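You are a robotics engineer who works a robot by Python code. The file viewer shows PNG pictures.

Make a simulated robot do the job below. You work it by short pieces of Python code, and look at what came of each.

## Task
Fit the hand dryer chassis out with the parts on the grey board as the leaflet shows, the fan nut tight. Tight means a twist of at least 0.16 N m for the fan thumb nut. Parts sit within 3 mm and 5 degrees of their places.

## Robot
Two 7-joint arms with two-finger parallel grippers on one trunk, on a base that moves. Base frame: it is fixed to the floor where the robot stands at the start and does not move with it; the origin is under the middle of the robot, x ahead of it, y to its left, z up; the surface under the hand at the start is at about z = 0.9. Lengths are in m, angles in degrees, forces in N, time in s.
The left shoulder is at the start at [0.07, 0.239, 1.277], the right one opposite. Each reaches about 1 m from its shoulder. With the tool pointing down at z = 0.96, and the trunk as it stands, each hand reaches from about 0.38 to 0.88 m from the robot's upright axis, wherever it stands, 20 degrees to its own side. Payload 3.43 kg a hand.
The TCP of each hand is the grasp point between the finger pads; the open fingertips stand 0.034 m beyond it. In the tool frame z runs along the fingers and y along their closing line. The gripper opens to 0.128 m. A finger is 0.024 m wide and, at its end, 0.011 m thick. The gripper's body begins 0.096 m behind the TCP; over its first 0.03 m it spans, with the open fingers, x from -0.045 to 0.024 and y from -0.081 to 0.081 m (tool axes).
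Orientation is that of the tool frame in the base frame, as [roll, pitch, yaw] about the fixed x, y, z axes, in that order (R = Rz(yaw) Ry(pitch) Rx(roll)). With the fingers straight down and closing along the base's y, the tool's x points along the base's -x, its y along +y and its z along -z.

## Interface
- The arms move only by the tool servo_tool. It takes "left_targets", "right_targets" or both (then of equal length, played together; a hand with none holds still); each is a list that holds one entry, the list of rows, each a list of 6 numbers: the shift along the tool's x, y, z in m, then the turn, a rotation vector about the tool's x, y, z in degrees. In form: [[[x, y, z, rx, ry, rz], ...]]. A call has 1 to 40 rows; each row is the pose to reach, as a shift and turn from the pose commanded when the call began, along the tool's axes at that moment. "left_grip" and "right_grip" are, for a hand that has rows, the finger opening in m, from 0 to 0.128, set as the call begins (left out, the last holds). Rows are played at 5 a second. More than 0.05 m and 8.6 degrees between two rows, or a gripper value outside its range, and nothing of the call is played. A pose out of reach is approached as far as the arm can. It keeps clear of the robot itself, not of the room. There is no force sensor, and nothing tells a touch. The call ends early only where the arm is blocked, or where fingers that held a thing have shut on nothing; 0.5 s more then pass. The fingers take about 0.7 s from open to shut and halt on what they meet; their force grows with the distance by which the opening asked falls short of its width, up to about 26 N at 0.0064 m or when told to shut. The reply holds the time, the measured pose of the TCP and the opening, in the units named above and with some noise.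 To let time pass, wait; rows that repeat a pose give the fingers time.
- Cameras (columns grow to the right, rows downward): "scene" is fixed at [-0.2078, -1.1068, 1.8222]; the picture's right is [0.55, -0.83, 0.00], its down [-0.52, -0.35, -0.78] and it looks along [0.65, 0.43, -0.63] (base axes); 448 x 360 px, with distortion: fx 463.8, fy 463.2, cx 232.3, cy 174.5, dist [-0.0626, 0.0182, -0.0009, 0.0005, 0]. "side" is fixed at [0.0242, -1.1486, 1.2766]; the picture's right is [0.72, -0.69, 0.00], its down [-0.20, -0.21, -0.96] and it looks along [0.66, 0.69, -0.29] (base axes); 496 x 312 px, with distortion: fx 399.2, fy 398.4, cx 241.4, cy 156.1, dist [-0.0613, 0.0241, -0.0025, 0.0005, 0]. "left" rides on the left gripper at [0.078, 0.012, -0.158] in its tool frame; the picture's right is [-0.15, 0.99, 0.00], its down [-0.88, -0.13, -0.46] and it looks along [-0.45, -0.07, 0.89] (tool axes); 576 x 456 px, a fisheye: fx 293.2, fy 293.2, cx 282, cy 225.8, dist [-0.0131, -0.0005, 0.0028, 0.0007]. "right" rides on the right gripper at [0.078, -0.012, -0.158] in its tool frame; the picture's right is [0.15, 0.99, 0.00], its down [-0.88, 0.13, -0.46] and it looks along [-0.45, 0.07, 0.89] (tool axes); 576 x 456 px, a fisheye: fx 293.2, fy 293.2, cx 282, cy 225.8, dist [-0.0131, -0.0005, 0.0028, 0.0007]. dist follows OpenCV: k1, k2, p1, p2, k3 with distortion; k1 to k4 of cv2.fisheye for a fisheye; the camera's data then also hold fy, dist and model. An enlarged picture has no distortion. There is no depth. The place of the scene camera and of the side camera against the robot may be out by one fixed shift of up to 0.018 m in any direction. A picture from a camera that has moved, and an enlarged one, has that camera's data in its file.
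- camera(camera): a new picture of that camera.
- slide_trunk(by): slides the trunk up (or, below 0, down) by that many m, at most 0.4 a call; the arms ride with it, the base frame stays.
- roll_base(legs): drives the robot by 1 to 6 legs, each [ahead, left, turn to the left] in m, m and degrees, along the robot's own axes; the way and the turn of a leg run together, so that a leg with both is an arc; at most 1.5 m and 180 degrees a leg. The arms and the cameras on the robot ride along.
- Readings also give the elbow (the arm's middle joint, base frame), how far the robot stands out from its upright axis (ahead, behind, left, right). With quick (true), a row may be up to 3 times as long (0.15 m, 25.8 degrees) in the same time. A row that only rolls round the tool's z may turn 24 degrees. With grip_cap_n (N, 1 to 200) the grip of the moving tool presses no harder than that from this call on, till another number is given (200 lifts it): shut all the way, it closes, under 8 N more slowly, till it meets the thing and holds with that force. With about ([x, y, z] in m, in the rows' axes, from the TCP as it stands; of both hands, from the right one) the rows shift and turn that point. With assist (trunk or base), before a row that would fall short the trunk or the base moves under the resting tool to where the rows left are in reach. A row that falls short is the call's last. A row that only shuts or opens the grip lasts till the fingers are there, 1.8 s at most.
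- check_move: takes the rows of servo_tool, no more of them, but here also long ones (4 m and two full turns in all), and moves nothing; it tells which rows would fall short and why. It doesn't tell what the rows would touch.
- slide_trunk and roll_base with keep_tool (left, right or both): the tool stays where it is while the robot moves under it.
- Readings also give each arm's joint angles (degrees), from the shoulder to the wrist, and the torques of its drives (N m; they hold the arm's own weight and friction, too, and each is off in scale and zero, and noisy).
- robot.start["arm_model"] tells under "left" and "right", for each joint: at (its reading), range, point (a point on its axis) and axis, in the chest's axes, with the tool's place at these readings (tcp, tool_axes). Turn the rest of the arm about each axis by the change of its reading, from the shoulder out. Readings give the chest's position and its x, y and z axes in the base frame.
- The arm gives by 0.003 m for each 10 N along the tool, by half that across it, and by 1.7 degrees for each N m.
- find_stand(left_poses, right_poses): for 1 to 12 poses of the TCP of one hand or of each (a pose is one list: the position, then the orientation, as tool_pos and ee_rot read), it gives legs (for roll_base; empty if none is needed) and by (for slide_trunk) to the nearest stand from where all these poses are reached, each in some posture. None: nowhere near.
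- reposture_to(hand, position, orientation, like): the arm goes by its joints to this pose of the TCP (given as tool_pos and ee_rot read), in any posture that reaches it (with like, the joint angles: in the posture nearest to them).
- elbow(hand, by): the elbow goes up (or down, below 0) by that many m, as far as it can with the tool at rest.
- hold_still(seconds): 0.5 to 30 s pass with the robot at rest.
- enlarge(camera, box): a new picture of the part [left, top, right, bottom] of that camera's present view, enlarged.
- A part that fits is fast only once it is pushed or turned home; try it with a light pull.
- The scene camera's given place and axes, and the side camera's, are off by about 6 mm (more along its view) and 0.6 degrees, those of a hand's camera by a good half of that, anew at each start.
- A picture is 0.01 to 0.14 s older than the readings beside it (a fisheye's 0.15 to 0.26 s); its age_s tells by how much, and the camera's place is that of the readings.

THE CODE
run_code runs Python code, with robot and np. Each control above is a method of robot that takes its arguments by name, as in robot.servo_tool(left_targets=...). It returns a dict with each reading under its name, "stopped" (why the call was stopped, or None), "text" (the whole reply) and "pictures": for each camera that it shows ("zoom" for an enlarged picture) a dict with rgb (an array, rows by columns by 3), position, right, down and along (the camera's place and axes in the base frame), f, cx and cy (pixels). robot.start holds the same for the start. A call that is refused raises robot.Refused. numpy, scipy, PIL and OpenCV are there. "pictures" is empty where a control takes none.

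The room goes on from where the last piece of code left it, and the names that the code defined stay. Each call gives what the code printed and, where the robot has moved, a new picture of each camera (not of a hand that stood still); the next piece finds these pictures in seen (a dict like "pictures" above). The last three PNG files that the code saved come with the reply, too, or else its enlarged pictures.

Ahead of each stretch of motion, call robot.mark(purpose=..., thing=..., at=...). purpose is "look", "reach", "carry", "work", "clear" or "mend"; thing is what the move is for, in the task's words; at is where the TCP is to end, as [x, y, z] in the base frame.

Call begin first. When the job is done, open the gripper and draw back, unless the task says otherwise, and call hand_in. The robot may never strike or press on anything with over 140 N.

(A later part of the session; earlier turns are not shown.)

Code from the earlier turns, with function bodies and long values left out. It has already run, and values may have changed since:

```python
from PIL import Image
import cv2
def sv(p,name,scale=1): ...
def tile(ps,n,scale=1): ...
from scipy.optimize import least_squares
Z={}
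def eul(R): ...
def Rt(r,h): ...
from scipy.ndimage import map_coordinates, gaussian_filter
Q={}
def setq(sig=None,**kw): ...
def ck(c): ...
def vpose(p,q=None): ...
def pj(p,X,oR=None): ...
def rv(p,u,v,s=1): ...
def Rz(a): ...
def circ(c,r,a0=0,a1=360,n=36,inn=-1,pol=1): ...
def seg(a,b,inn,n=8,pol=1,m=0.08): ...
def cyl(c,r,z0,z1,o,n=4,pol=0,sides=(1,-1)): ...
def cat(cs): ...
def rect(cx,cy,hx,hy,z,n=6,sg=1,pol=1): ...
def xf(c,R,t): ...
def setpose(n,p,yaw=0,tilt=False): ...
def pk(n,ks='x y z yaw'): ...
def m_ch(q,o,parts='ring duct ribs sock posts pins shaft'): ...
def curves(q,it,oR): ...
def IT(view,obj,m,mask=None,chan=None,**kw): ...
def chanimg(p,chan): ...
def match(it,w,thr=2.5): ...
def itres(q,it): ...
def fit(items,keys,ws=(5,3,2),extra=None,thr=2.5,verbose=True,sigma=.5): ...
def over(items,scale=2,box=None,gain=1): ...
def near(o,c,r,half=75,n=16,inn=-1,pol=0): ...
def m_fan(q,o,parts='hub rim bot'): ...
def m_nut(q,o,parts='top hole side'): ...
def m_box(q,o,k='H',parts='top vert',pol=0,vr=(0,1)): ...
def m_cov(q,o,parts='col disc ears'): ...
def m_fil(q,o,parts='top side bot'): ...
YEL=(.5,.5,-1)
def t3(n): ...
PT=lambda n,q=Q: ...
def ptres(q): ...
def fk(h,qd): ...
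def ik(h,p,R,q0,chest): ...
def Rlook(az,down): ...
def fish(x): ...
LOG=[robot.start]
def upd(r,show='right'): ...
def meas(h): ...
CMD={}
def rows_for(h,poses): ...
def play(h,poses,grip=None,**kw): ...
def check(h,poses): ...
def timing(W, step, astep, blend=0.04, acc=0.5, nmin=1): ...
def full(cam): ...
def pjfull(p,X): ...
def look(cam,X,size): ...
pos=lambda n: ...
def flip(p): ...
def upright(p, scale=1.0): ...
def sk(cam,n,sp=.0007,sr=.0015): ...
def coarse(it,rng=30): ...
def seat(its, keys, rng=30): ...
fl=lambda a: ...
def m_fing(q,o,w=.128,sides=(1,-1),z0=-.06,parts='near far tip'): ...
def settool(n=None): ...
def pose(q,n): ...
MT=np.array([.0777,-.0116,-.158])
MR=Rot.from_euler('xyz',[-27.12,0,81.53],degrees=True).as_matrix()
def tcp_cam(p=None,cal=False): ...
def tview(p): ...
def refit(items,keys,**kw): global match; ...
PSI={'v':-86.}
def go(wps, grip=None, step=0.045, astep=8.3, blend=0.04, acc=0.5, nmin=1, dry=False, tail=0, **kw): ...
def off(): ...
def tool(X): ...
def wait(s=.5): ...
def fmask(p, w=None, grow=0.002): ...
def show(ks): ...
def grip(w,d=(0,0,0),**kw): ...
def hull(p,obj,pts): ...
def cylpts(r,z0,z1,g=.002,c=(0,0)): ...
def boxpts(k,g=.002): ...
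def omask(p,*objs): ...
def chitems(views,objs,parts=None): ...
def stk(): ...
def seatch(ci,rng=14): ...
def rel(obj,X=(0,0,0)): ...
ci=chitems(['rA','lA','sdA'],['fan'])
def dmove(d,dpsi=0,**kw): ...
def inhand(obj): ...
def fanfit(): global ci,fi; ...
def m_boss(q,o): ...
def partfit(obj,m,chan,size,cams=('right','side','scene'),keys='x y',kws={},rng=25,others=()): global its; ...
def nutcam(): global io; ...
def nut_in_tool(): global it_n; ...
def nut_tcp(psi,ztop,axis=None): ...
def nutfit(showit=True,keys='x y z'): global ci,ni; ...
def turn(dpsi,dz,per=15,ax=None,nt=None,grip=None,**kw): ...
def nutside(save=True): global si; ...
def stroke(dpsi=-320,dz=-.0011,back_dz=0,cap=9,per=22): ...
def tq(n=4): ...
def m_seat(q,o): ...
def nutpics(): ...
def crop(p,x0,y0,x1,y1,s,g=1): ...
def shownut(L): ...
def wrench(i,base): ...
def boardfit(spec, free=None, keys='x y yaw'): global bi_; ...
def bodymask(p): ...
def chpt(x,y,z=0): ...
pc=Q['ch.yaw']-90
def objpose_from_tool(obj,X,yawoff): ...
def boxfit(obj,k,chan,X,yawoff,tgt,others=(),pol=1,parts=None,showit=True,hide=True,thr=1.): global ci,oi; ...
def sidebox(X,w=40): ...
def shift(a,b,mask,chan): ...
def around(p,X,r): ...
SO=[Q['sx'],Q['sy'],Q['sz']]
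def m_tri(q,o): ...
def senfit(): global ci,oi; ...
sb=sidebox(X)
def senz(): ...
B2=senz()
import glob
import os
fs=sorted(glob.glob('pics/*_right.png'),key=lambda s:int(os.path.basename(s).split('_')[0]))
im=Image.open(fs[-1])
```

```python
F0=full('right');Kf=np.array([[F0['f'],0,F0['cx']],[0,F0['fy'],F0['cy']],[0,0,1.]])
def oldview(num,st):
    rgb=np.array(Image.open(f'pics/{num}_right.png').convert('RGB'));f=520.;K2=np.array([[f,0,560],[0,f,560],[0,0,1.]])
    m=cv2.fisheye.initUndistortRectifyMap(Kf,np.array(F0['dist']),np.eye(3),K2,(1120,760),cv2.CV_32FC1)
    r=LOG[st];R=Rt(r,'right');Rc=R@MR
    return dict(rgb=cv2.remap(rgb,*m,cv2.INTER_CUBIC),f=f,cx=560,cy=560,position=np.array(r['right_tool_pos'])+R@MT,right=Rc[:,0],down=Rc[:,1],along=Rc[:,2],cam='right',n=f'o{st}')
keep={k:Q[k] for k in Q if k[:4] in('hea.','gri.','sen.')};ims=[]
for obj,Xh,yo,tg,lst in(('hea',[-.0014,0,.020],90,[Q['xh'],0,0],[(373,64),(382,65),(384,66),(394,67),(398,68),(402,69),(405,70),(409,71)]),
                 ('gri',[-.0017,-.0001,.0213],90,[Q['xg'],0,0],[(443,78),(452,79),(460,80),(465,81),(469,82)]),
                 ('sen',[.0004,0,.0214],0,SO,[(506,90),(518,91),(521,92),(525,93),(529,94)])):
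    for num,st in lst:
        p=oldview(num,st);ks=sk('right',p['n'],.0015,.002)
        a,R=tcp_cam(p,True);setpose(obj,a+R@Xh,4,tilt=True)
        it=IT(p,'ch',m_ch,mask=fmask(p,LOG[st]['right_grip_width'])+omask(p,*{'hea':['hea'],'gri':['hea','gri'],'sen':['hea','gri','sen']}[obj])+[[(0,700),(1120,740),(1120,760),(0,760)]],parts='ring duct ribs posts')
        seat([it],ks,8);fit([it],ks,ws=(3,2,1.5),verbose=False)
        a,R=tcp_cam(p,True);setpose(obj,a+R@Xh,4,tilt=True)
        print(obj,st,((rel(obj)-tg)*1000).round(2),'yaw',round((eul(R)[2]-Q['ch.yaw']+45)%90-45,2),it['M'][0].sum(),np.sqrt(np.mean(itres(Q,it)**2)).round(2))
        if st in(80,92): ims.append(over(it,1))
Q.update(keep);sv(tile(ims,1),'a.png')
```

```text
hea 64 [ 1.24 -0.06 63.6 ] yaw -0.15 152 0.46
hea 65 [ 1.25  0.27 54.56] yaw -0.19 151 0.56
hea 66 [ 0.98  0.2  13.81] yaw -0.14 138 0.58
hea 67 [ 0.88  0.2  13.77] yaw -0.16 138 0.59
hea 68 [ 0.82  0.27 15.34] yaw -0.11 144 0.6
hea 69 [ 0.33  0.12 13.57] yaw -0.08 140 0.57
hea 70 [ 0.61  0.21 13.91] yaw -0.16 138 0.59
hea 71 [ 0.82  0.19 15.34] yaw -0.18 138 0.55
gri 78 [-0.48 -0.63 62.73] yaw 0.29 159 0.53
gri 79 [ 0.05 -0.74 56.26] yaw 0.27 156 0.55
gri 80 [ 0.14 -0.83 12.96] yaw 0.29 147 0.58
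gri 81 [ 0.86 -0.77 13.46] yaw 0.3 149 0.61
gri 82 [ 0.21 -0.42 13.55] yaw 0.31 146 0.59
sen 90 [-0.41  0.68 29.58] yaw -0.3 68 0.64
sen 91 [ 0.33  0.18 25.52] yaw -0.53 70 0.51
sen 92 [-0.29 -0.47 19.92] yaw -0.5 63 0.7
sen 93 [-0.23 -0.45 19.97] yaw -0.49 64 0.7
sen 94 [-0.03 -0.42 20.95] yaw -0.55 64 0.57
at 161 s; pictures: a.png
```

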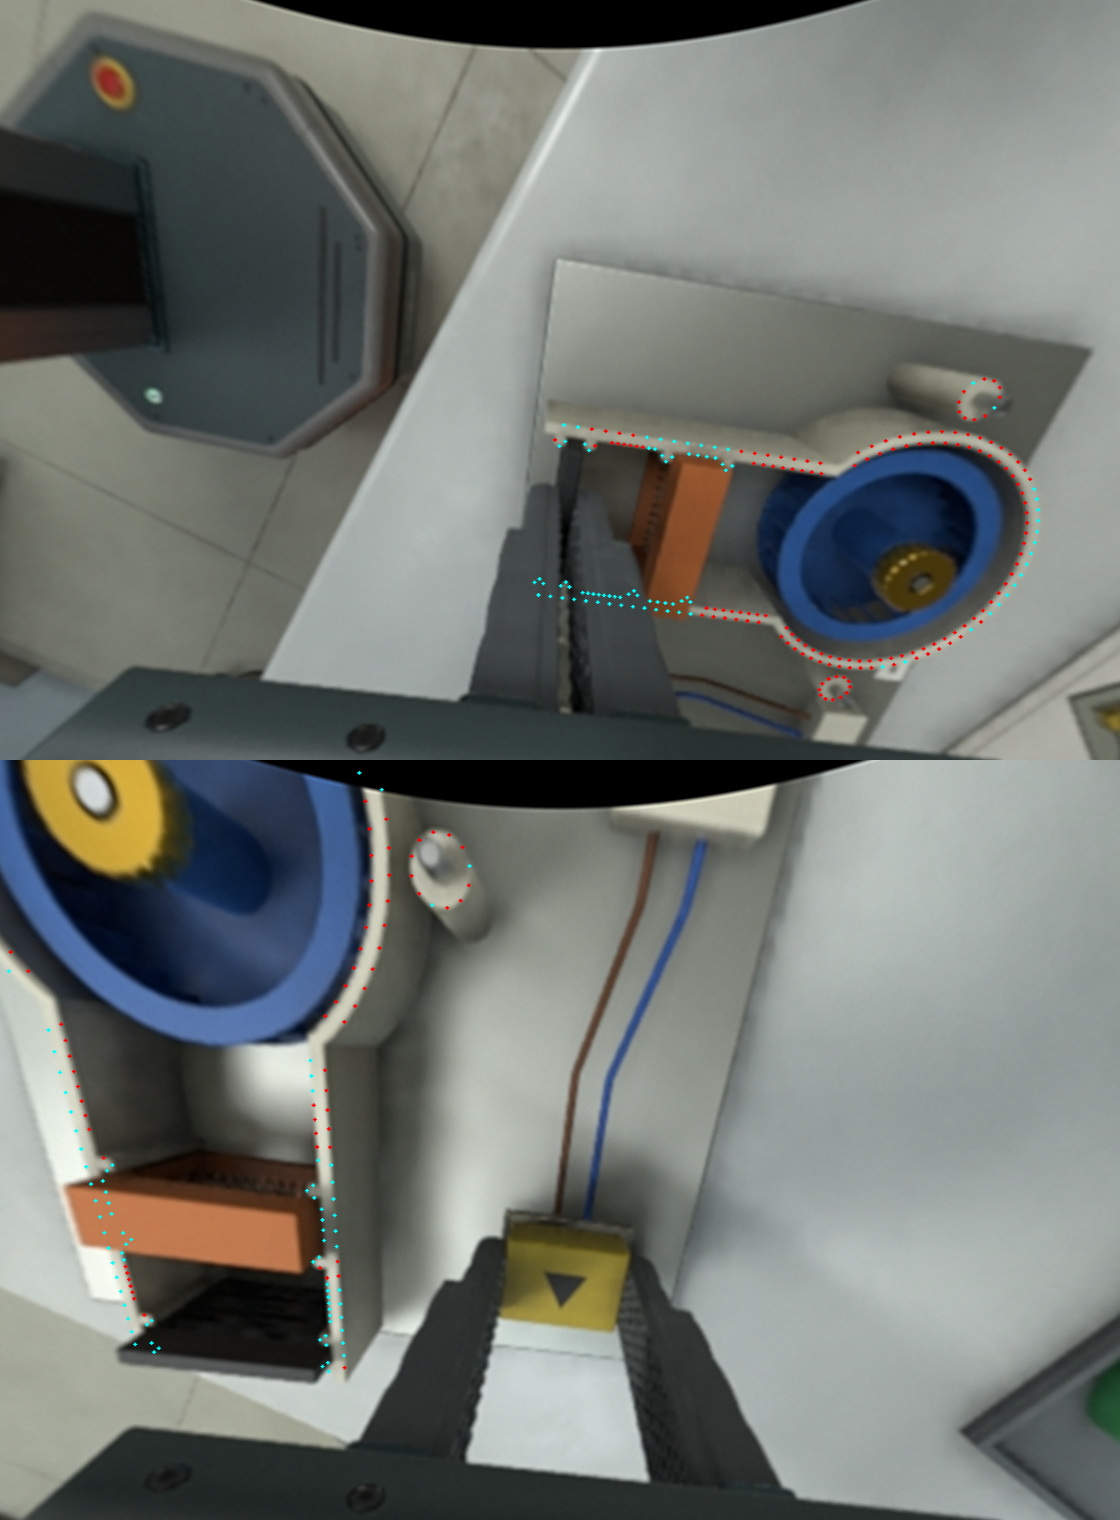

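```python
p=CMD['right'][0]
robot.mark(purpose='mend',thing='sensor module',at=[.6041,-.3104,.9604])
r=go([[p[0],p[1],.984],[.6041,-.3104,.9707]],step=.006,blend=.001,acc=.4);wait();senfit()
```

```text
[95] t=163.3 right [0.6045, -0.3105, 0.9704] [179.9, 0.0, 3.3] w 0.0427 q [77.0, 27.2, -83.5, 101.3, -101.5, 92.7, 69.9] tau [30.42, -0.92, 9.27, 5.48, 0.01, -0.21, 0.31]
 rows 8 cmd [ 0.6041 -0.3104  0.9707] -176.50731444175472 cam-cmd mm [ 0.4289 -0.4597  1.047 ] read-cmd [ 0.4 -0.1 -0.3] rot [-0.1971 -0.0072 -0.1458]
[96] t=163.8 right [0.6046, -0.3105, 0.9704] [179.9, 0.0, 3.3] w 0.0427 q [77.0, 27.3, -83.5, 101.4, -101.5, 92.7, 69.9] tau [31.46, -1.08, 9.56, 5.03, 0.11, -0.14, 0.27]
 cam-cmd mm [ 0.4806 -0.4951  1.1151] read-cmd [ 0.5 -0.1 -0.3] rot [-0.1783 -0.0269 -0.1556]
105:0.69 36:0.40 153:0.61 9:0.51 16:0.98 30:0.35 24:0.30 24:0.64 45:1.09
top [-0.3424 -0.2786 29.2983] bottom [-0.2812 -0.3597  2.2985] dyaw -0.31223050467505686 
off [-1.5434  1.811  -0.4745] in hand [ 0.3552  0.0903 21.3723]
at 164 s; pictures: scene, right, side, a.png, b.png
```

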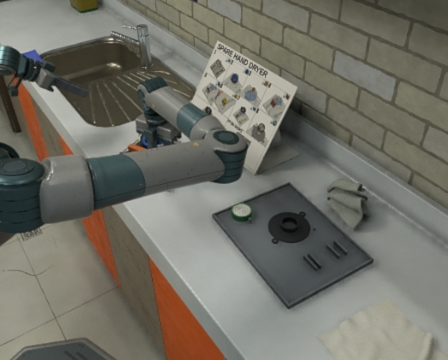

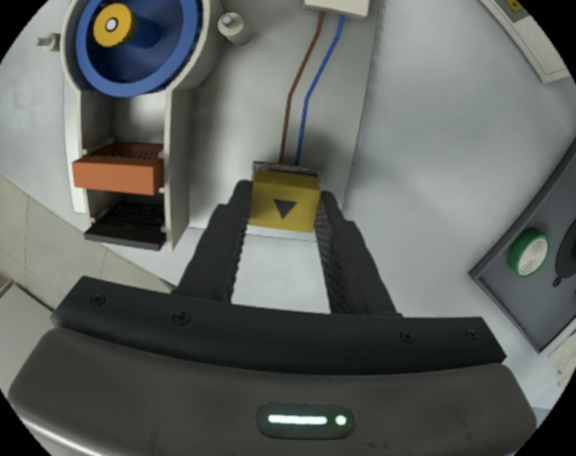

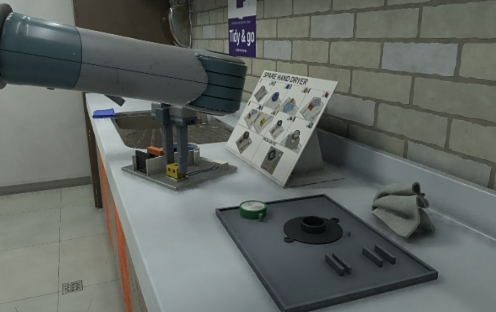

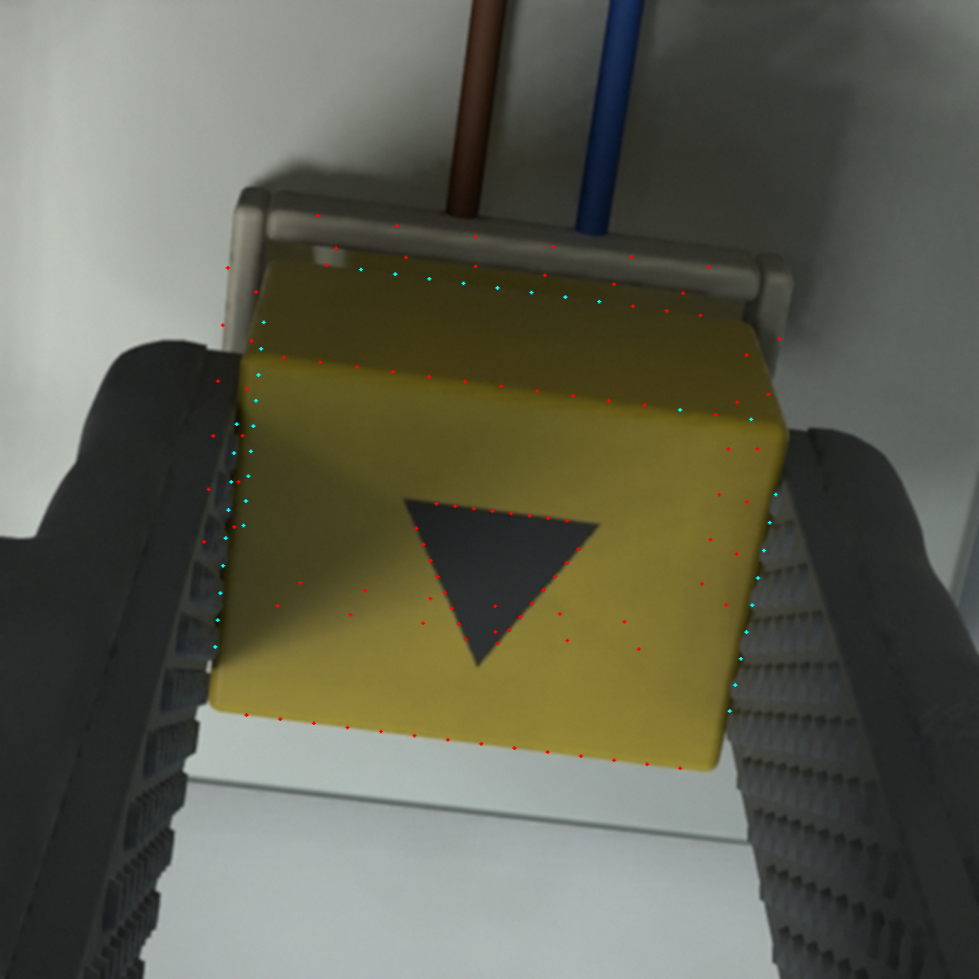

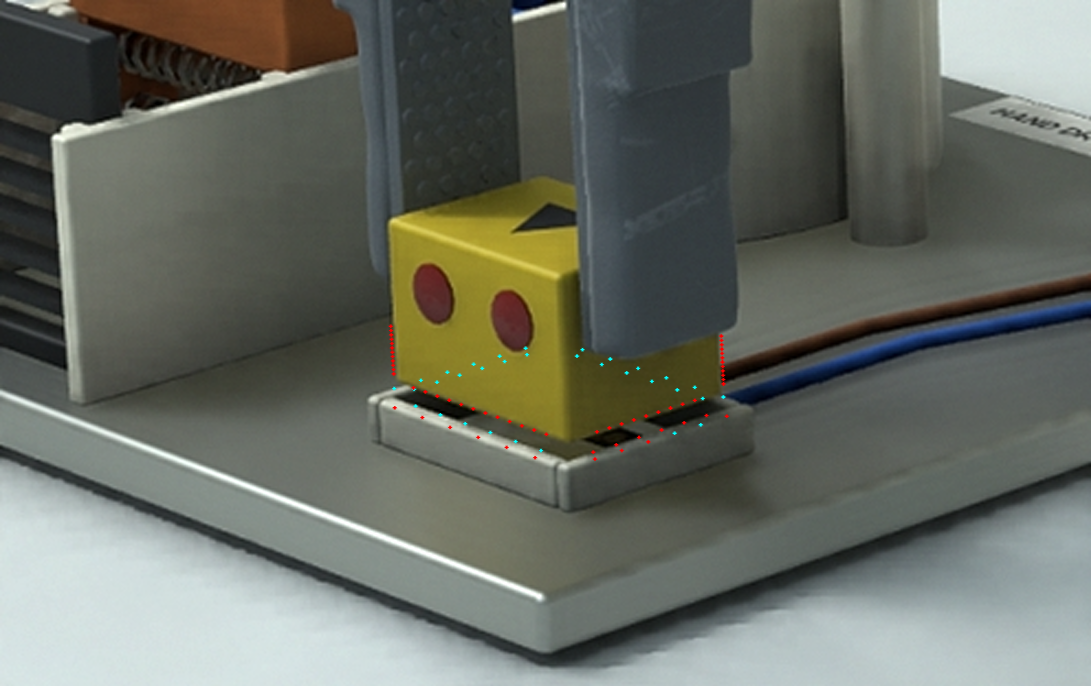

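```python
base=[88,89,90,95,96];p=CMD['right'][0]
r=dmove([0,.0001,-.0068],step=.002,acc=.4);B1=senz()
r=dmove([0,0,-.0148],step=.004,acc=.4);B3=senz();sv(tile([B1,B3,B2],3,1.25),'a.png')
```

```text
[97] t=165.2 right [0.6035, -0.3101, 0.9643] [179.9, 0.0, 3.3] w 0.0427 q [76.5, 27.2, -83.7, 101.1, -102.0, 92.3, 69.7] tau [30.51, -1.56, 9.55, 5.36, 0.03, -0.22, 0.28]
 rows 6 cmd [ 0.6041 -0.3103  0.9639] -176.50731444175472 cam-cmd mm [ 0.3689 -0.0879  0.6888] read-cmd [-0.6  0.2  0.4] rot [-0.1223 -0.0343 -0.2695]
sensor top above socket rim 23.263193561949976 0.974 force [ 0.2356  0.3657 -0.163 ]
[98] t=166.7 right [0.605, -0.3102, 0.9613] [179.9, -0.1, 3.3] w 0.0427 q [76.1, 27.0, -83.9, 100.4, -102.4, 91.9, 69.2] tau [16.92, -2.43, 3.58, 3.05, -0.55, -1.33, 0.21]
 rows 6 cmd [ 0.6041 -0.3103  0.9491] -176.50731444175472 cam-cmd mm [ 0.5317  0.0107 11.7234] read-cmd [ 0.9  0.1 12.2] rot [-0.1264 -0.1589 -0.2029]
sensor top above socket rim 19.117885194934377 0.889 force [  3.7371   3.9899 -22.8821]
at 167 s; pictures: scene, right, side, a.png
```

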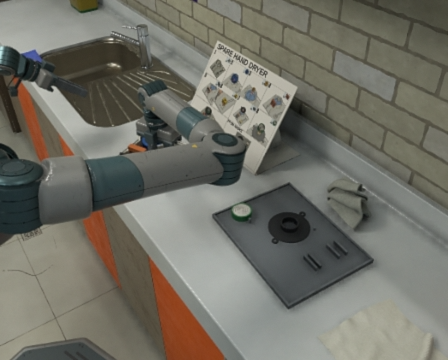

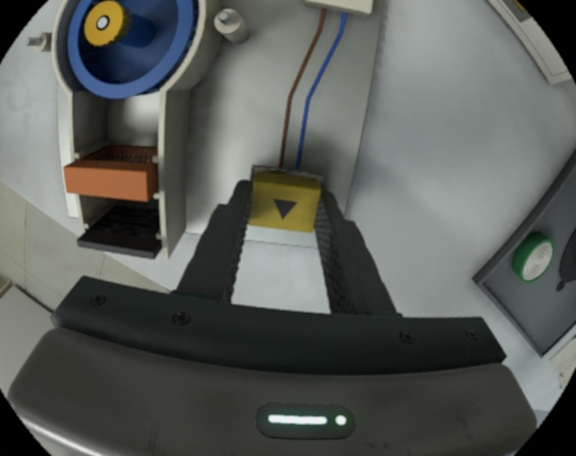

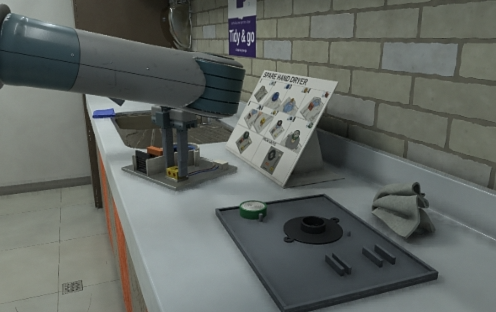

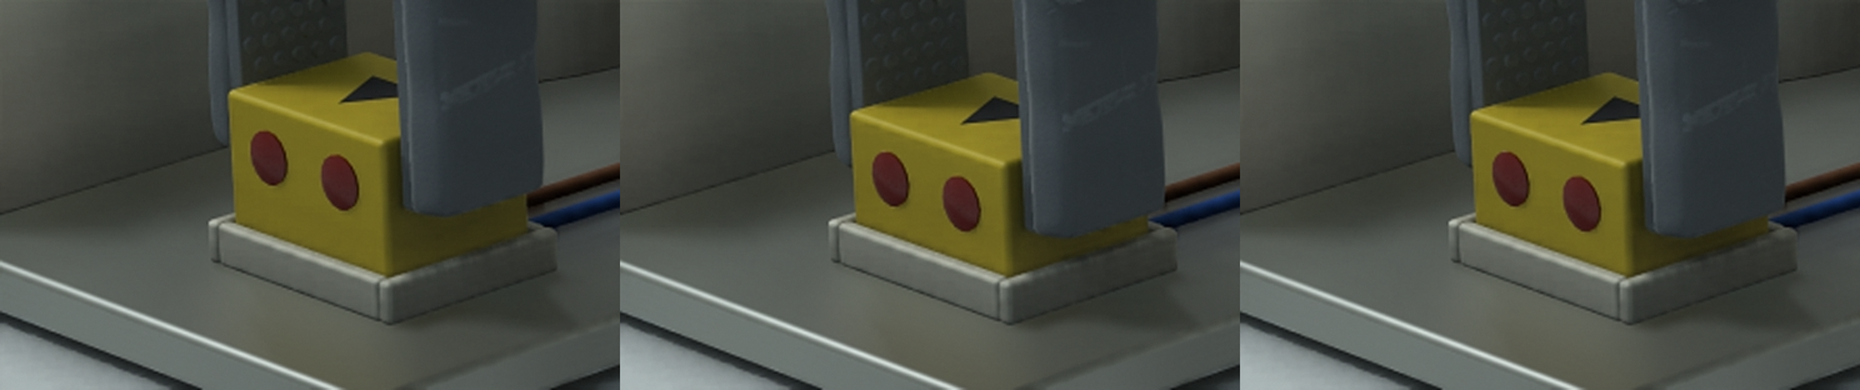

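```python
def subpix(a,b,mask,chan=YEL):
    ga=chanimg(a,chan);gb=chanimg(b,chan);yy,xx=np.nonzero(mask)
    f=lambda x:map_coordinates(gb,[yy+x[1],xx+x[0]],order=3)*x[2]+x[3]-ga[yy,xx]
    return least_squares(f,[.1,.1,1,0]).x[:2]/4.2
M=around(B3,chpt(Q['sx']-.016,Q['sy']+.004,SO[2]+.010),36)
print('second seating vs first, mm',subpix(B2,B3,M))
robot.mark(purpose='work',thing='sensor module',at=[.6041,-.3103,.9605])
r=dmove([0,0,.0128],step=.004,acc=.4);B4=senz();print(subpix(B3,B4,M))
wait(1.);B5=senz();print(subpix(B3,B5,M))
```

```text
second seating vs first, mm [-0.0476  0.0105]
[99] t=167.9 right [0.6051, -0.3103, 0.9613] [179.9, -0.1, 3.3] w 0.0427 q [76.2, 27.3, -83.8, 101.2, -102.4, 92.1, 69.7] tau [30.88, -0.82, 9.84, 5.79, 0.17, -0.08, 0.28]
 rows 5 cmd [ 0.6041 -0.3103  0.9619] -176.50731444175472 cam-cmd mm [ 0.5112 -0.1021 -1.0757] read-cmd [ 1.   0.  -0.6] rot [-0.0862 -0.1496 -0.1851]
sensor top above socket rim 19.117885194934377 0.878 force [-0.4469 -0.1382  1.192 ]
[ 0.0285 -0.0408]
[100] t=168.9 right [0.605, -0.3103, 0.9613] [-180.0, -0.1, 3.3] w 0.0427 q [76.2, 27.3, -83.8, 101.3, -102.4, 92.0, 69.8] tau [31.91, -0.7, 9.94, 6.02, 0.43, 0.3, 0.26]
 cam-cmd mm [ 0.508  -0.1019 -1.0328] read-cmd [ 0.9  0.  -0.6] rot [-0.0525 -0.1852 -0.1908]
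sensor top above socket rim 19.117885194934377 0.884 force [-1.8148 -1.2222  3.1426]
[ 0.0182 -0.0232]
at 169 s; pictures: scene, side, 554_zoom.png, 557_zoom.png
```

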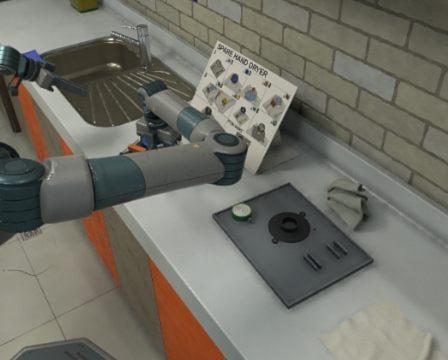

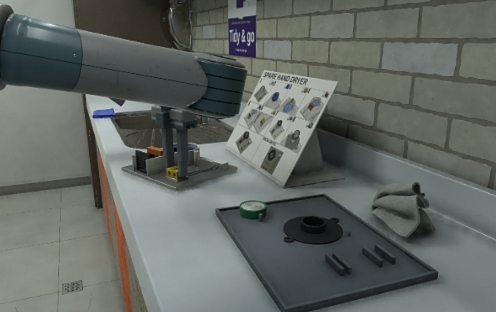

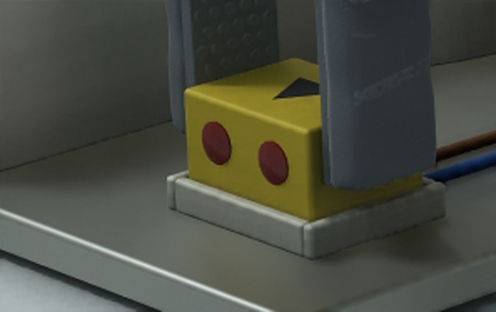

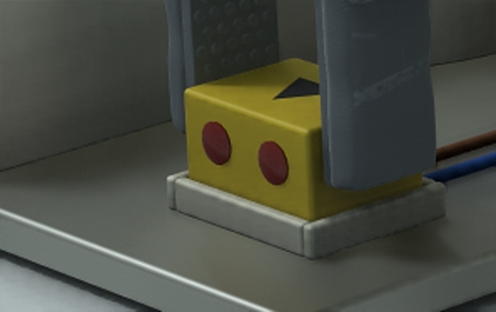

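```python
robot.mark(purpose='clear',thing='sensor module',at=[.6041,-.3103,.9607])
r=grip(.068,d=[0,0,-.0012]);B6=sb();print(subpix(B3,B6,M))
c_=pos('cov');p=CMD['right'][0];ps=Q['cov.yaw']-90
t=c_+[.001,-.0005,.0205]
robot.mark(purpose='reach',thing='fan cover',at=fl(t))
wp=[[p[0],p[1],1.01,PSI['v']],[t[0],t[1],1.005,ps],[*t,ps]]
r=go(wp,acc=.25,blend=.025);wait()
B6=sb();print('sensor after release',subpix(B3,B6,M))
boardfit([('right','cov',m_cov,None,.17,.012,{}),('side','cov',m_cov,None,.19,.01,{})])
```

```text
[101] t=169.8 right [0.6061, -0.311, 0.9601] [179.9, -0.1, 3.3] w 0.068 q [76.1, 27.3, -83.8, 101.0, -102.4, 92.0, 69.5] tau [30.33, -1.42, 9.22, 5.52, 0.08, -0.09, 0.31]
 rows 1 cmd [ 0.6041 -0.3103  0.9607] -176.50731444175472 cam-cmd mm [ 1.0414 -0.8201  0.0703] read-cmd [ 2.  -0.7 -0.6] rot [-0.1419 -0.1272 -0.2117]
[ 0.0196 -0.0248]
[102] t=174.0 right [0.629, -0.7345, 0.9491] [179.9, -0.1, -6.2] w 0.068 q [72.8, 63.0, -79.6, 84.3, -97.5, 84.0, 27.2] tau [23.49, 3.2, 9.16, 4.76, 0.02, -0.15, 0.31]
 rows 15 cmd [ 0.6266 -0.7352  0.9483] -185.97577452823083 cam-cmd mm [1.9086 0.0963 1.5755] read-cmd [2.3555 0.6777 0.7916] rot [-0.1573 -0.0188 -0.2191]
[103] t=174.5 right [0.629, -0.7343, 0.949] [179.9, -0.1, -6.1] w 0.068 q [72.8, 62.9, -79.6, 84.3, -97.4, 84.0, 27.2] tau [24.07, 3.51, 9.14, 4.36, 0.11, -0.16, 0.23]
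 cam-cmd mm [1.9817 0.2667 1.4895] read-cmd [2.3555 0.8777 0.6916] rot [-0.1532 -0.0085 -0.1894]
sensor after release [0.0193 0.0059]
115:0.91 87:0.67
right@103_0=-0.0005(0.0003)  right@103_1=-0.0001(0.0003)  right@103_2=0.0019(0.0001)  right@103_3=-0.0038(0.0013)  right@103_4=-0.0007(0.0013)  right@103_5=-0.0023(0.0010)
off [0.6024 0.8859 0.0421] tcp-obj [ 1.6024  0.3859 20.5421] in tool [-1.4781  0.5218 20.5484] psi -186.06741415291077 obj yaw -95.97577452823082
at 174 s; pictures: scene, right, side, a.png
```

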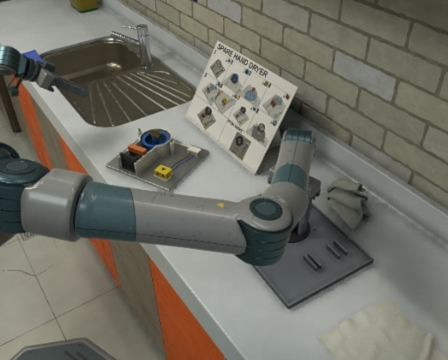

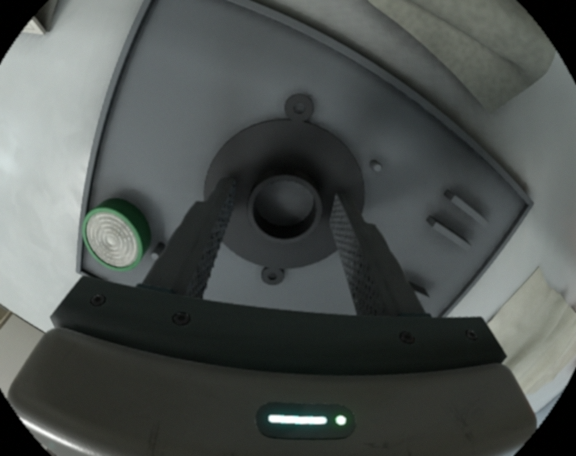

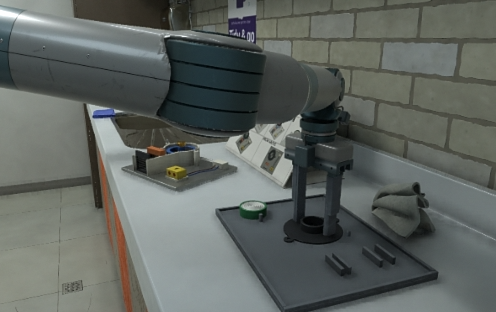

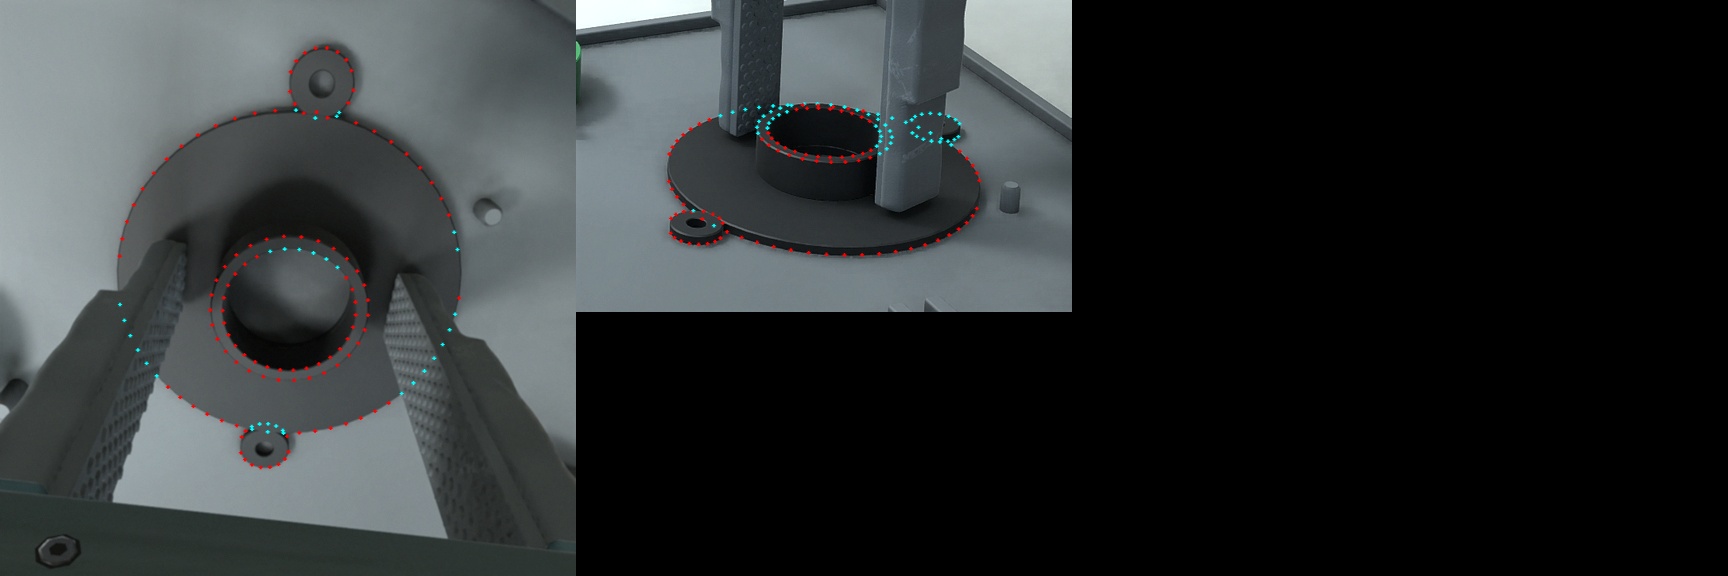

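```python
r=grip(0.,d=[-.0006,0,0]);assert .046<r['right_grip_width']<.052
c=pos('ch');t=c+[.0008,-.0002,0];p=CMD['right'][0]
robot.mark(purpose='carry',thing='fan cover',at=fl([t[0],t[1],c[2]+.041]))
r=go([[p[0],p[1],1.04,PSI['v']],[t[0],t[1],1.052,pc],[t[0],t[1],1.0165,pc]],acc=.25,blend=.03);wait()
CT=np.array([-.001,0,.0205]);setq(ceh=.0037)
def m_cov2(q,o,parts='holes'):
    cs=[];a=np.degrees(np.arctan2(o[1],o[0]))
    for s in(1,-1):
        if 'holes' in parts: cs+=[circ([0,s*q['cey'],q['cez']],q['ceh'],n=16,inn=1,pol=0)]
        if 'out' in parts: cs+=[circ([0,s*q['cey'],q['cez']],q['cer'],s*90-115,s*90+115,20,-1,-1)]
    return cat(cs)
def covfit(keys='x y z yaw rx ry'):
    global ci,oi
    objpose_from_tool('cov',CT,90);c=pos('ch')
    Z['rA']=look('right',c+[-.035,0,.0],.22);Z['lA']=look('left',c+[-.005,0,.01],.17);Z['sdA']=look('side',c+[-.02,0,.0],.22)
    ks=stk();ci=chitems(['rA','lA','sdA'],['cov','hea','gri','sen']);ci[0]['mask'].append(bodymask(Z['rA']));seatch(ci);fit(ci,ks,ws=(3,1.5),verbose=False)
    objpose_from_tool('cov',CT,90);R,t=pose(Q,'cov')
    Z['rN']=look('right',t+R@[0,.066,-.016],.04);Z['rF']=look('right',t+R@[0,-.066,-.016],.04)
    oi=[IT('rA','cov',m_cov,parts='disc',mask=fmask(Z['rA'])),IT('lA','cov',m_cov,parts='disc ears',mask=fmask(Z['lA'])),IT('sdA','cov',m_cov,parts='disc ears',mask=fmask(Z['sdA'])),IT('rN','cov',m_cov2,parts='holes out'),IT('rF','cov',m_cov2,parts='out')]
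    fit(ci+oi,ks+pk('cov',keys),ws=(6,3,1.5),thr=1.5,verbose=False)
    print(' '.join(f"{it['M'][0].sum()}:{np.sqrt(np.mean(itres(Q,it)**2)):.2f}" for it in ci+oi))
    print('top',rel('cov')*1000,'ear+',(rel('cov',[0,.066,-.02])-[0,.066,0])*1000,'ear-',(rel('cov',[0,-.066,-.02])-[0,-.066,0])*1000,'dyaw',Q['cov.yaw']-Q['ch.yaw'],'tilt',Q['cov.rx'],Q['cov.ry'],'\noff',off()*1000,'in hand',inhand('cov')*1000)
    sv(tile([over([ci[0],oi[0]],1),over(oi[3],1),over(oi[4],1)],3),'a.png');sv(flip(over([ci[1],oi[1]],1.7,gain=1.2)),'b.png');sv(over([ci[2],oi[2]],2.2,gain=1.2),'c.png')
covfit()
```

```text
[104] t=175.4 right [0.6287, -0.7346, 0.9493] [179.8, 0.0, -6.1] w 0.0492 q [72.8, 63.0, -79.6, 84.3, -97.5, 84.1, 27.1] tau [23.54, 4.24, 9.04, 4.47, 0.2, -0.09, 0.22]
 rows 1 cmd [ 0.626  -0.7352  0.9483] -185.97577452823083 cam-cmd mm [ 2.5389 -1.1574  0.3649] read-cmd [2.6555 0.5777 0.9916] rot [-0.1959 -0.1016 -0.185 ]
[105] t=180.3 right [0.7079, -0.1902, 1.0174] [180.0, 0.0, 94.0] w 0.0492 q [84.6, 6.3, -84.8, 68.0, -96.8, 92.0, -32.7] tau [36.16, -2.03, 9.01, 4.53, 0.19, -0.05, 0.2]
 rows 18 cmd [ 0.7061 -0.1908  1.0165] -85.9573144417547 cam-cmd mm [2.2369 0.1237 0.6741] read-cmd [1.7904 0.6343 0.9   ] rot [ 0.1419  0.1239 -0.0454]
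[106] t=180.8 right [0.7079, -0.1901, 1.0174] [-179.9, 0.0, 94.0] w 0.0492 q [84.6, 6.3, -84.8, 67.9, -96.8, 92.1, -32.8] tau [35.56, -2.48, 8.81, 4.77, 0.12, -0.16, 0.27]
 cam-cmd mm [2.3445 0.1771 0.6869] read-cmd [1.7904 0.7343 0.9   ] rot [ 0.1255  0.1552 -0.0499]
25:0.21 69:0.40 63:0.83 34:0.60 27:0.48 42:0.44 32:0.69 19:0.68
top [ 1.7596  0.6879 38.3275] ear+ [ 1.7246  0.7315 18.472 ] ear- [ 1.6712  0.7319 18.1834] dyaw -0.022980557927872347 tilt 0.1125674718216253 0.1851454636421291 
off [1.0406 2.3499 0.3346] in hand [-1.3757 -0.1271 20.8134]
at 181 s; pictures: scene, right, side, a.png, b.png, c.png
```

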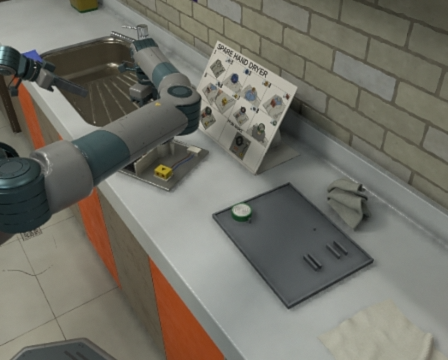

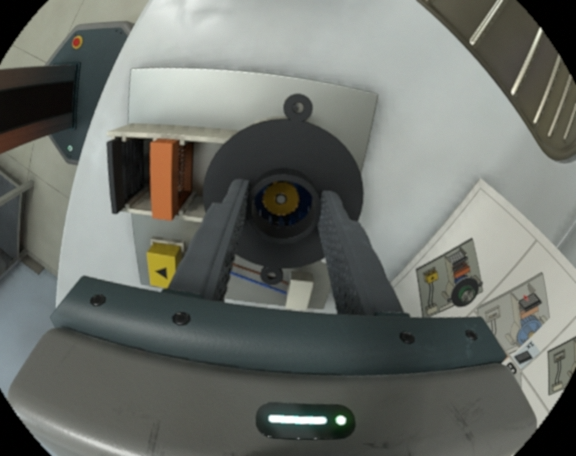

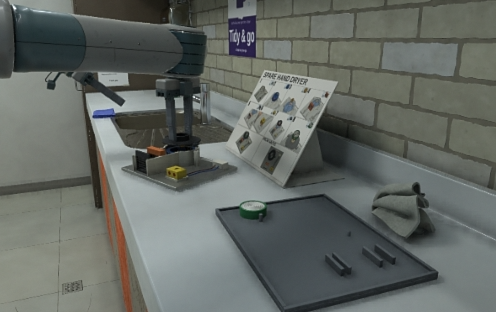

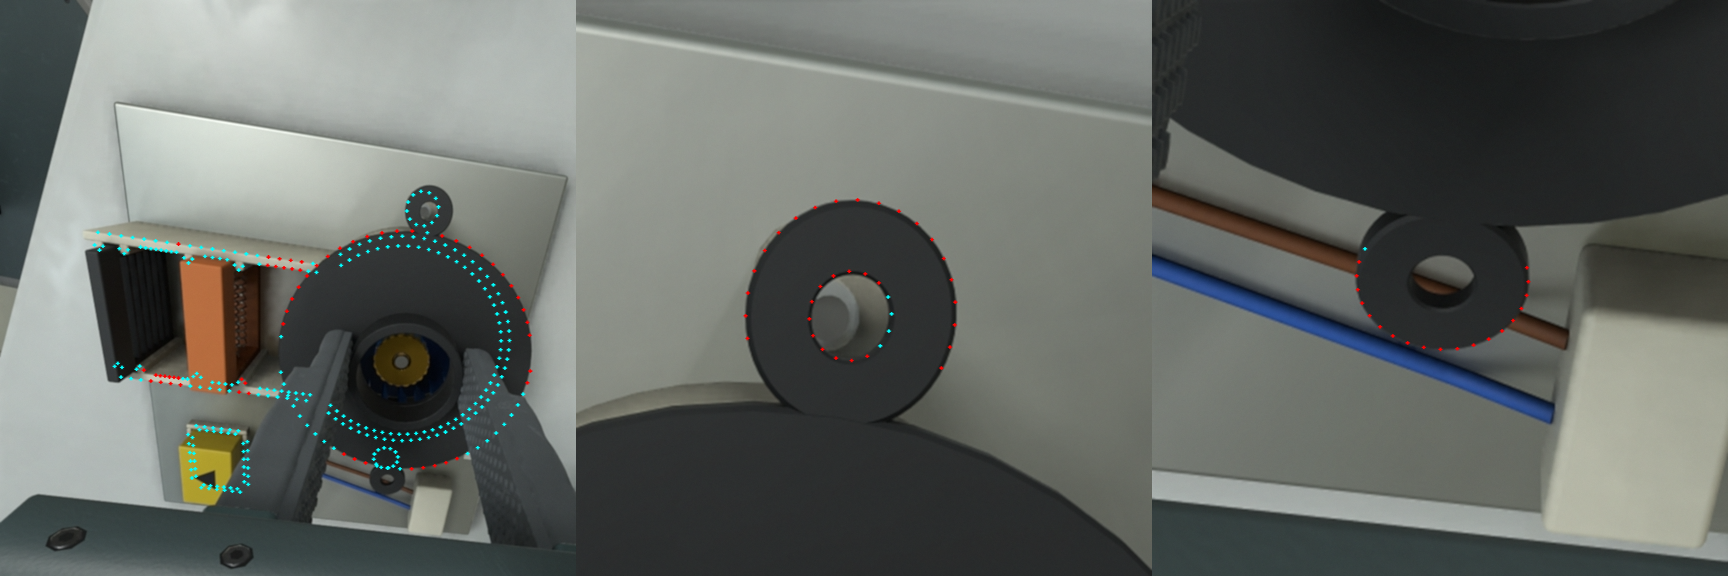

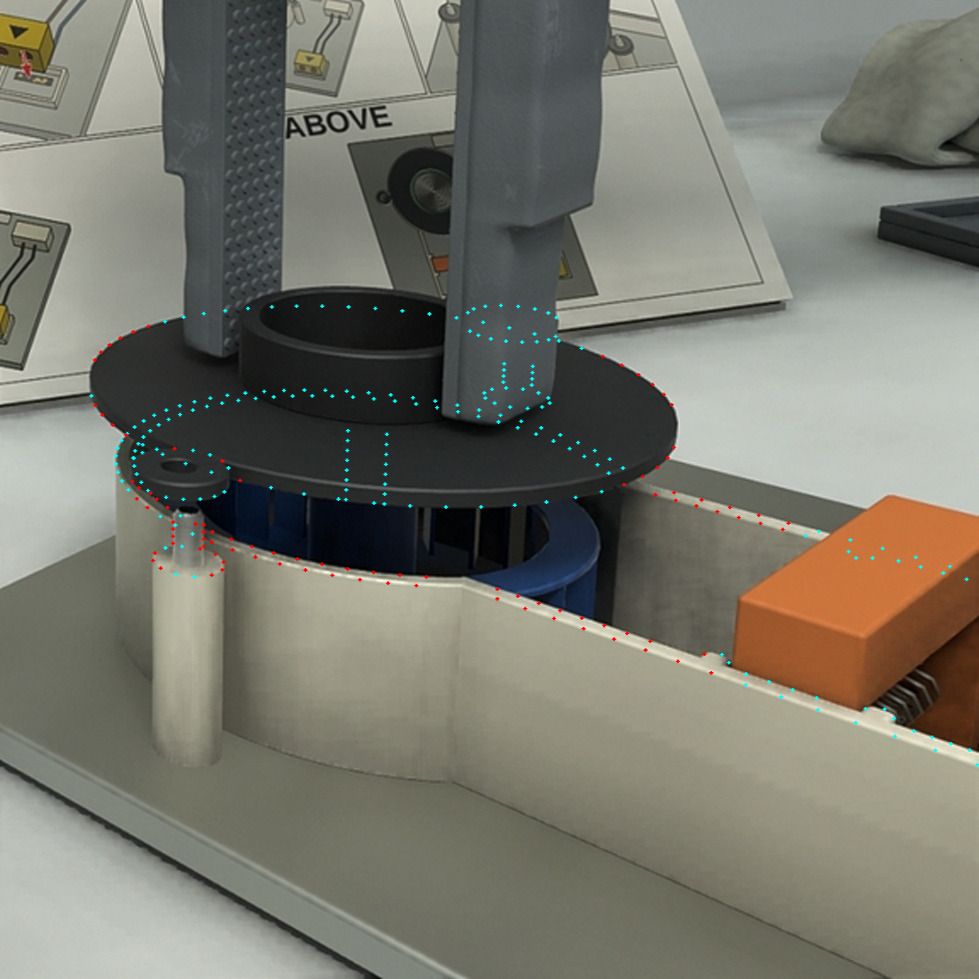

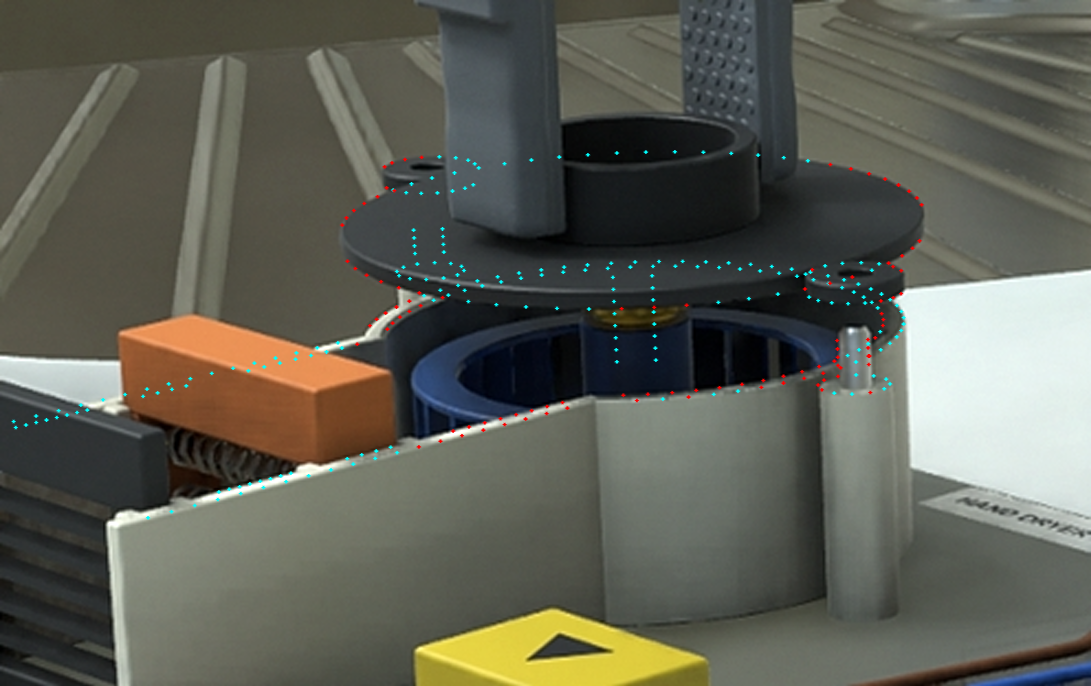

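```python
CT=np.array([-.0014,-.0001,.0208])
r=dmove([-.0008,-.0003,-.0043],step=.0015,acc=.4);covfit()
```

```text
[107] t=182.1 right [0.7058, -0.192, 1.0134] [-179.9, 0.0, 94.0] w 0.0492 q [84.2, 6.8, -85.0, 68.6, -97.0, 91.8, -32.5] tau [35.2, -1.89, 8.61, 4.86, 0.07, -0.22, 0.32]
 rows 5 cmd [ 0.7053 -0.1911  1.0122] -85.9573144417547 cam-cmd mm [ 0.6793 -3.2576  0.7252] read-cmd [ 0.4904 -0.8657  1.2   ] rot [ 0.04    0.0723 -0.0453]
25:0.36 66:0.49 47:0.87 35:0.65 27:0.56 41:0.50 31:0.76 19:0.69
top [ 0.076  -2.0161 34.1471] ear+ [ 0.0227 -1.9607 14.3309] ear- [ 0.0303 -1.9602 13.9637] dyaw 0.0035126424027449588 tilt 0.14899043274381243 0.15271493522352053 
off [ 0.3232 -0.1244  0.3401] in hand [-1.3981 -0.1173 20.7004]
at 182 s; pictures: scene, right, side, a.png, b.png, c.png
```

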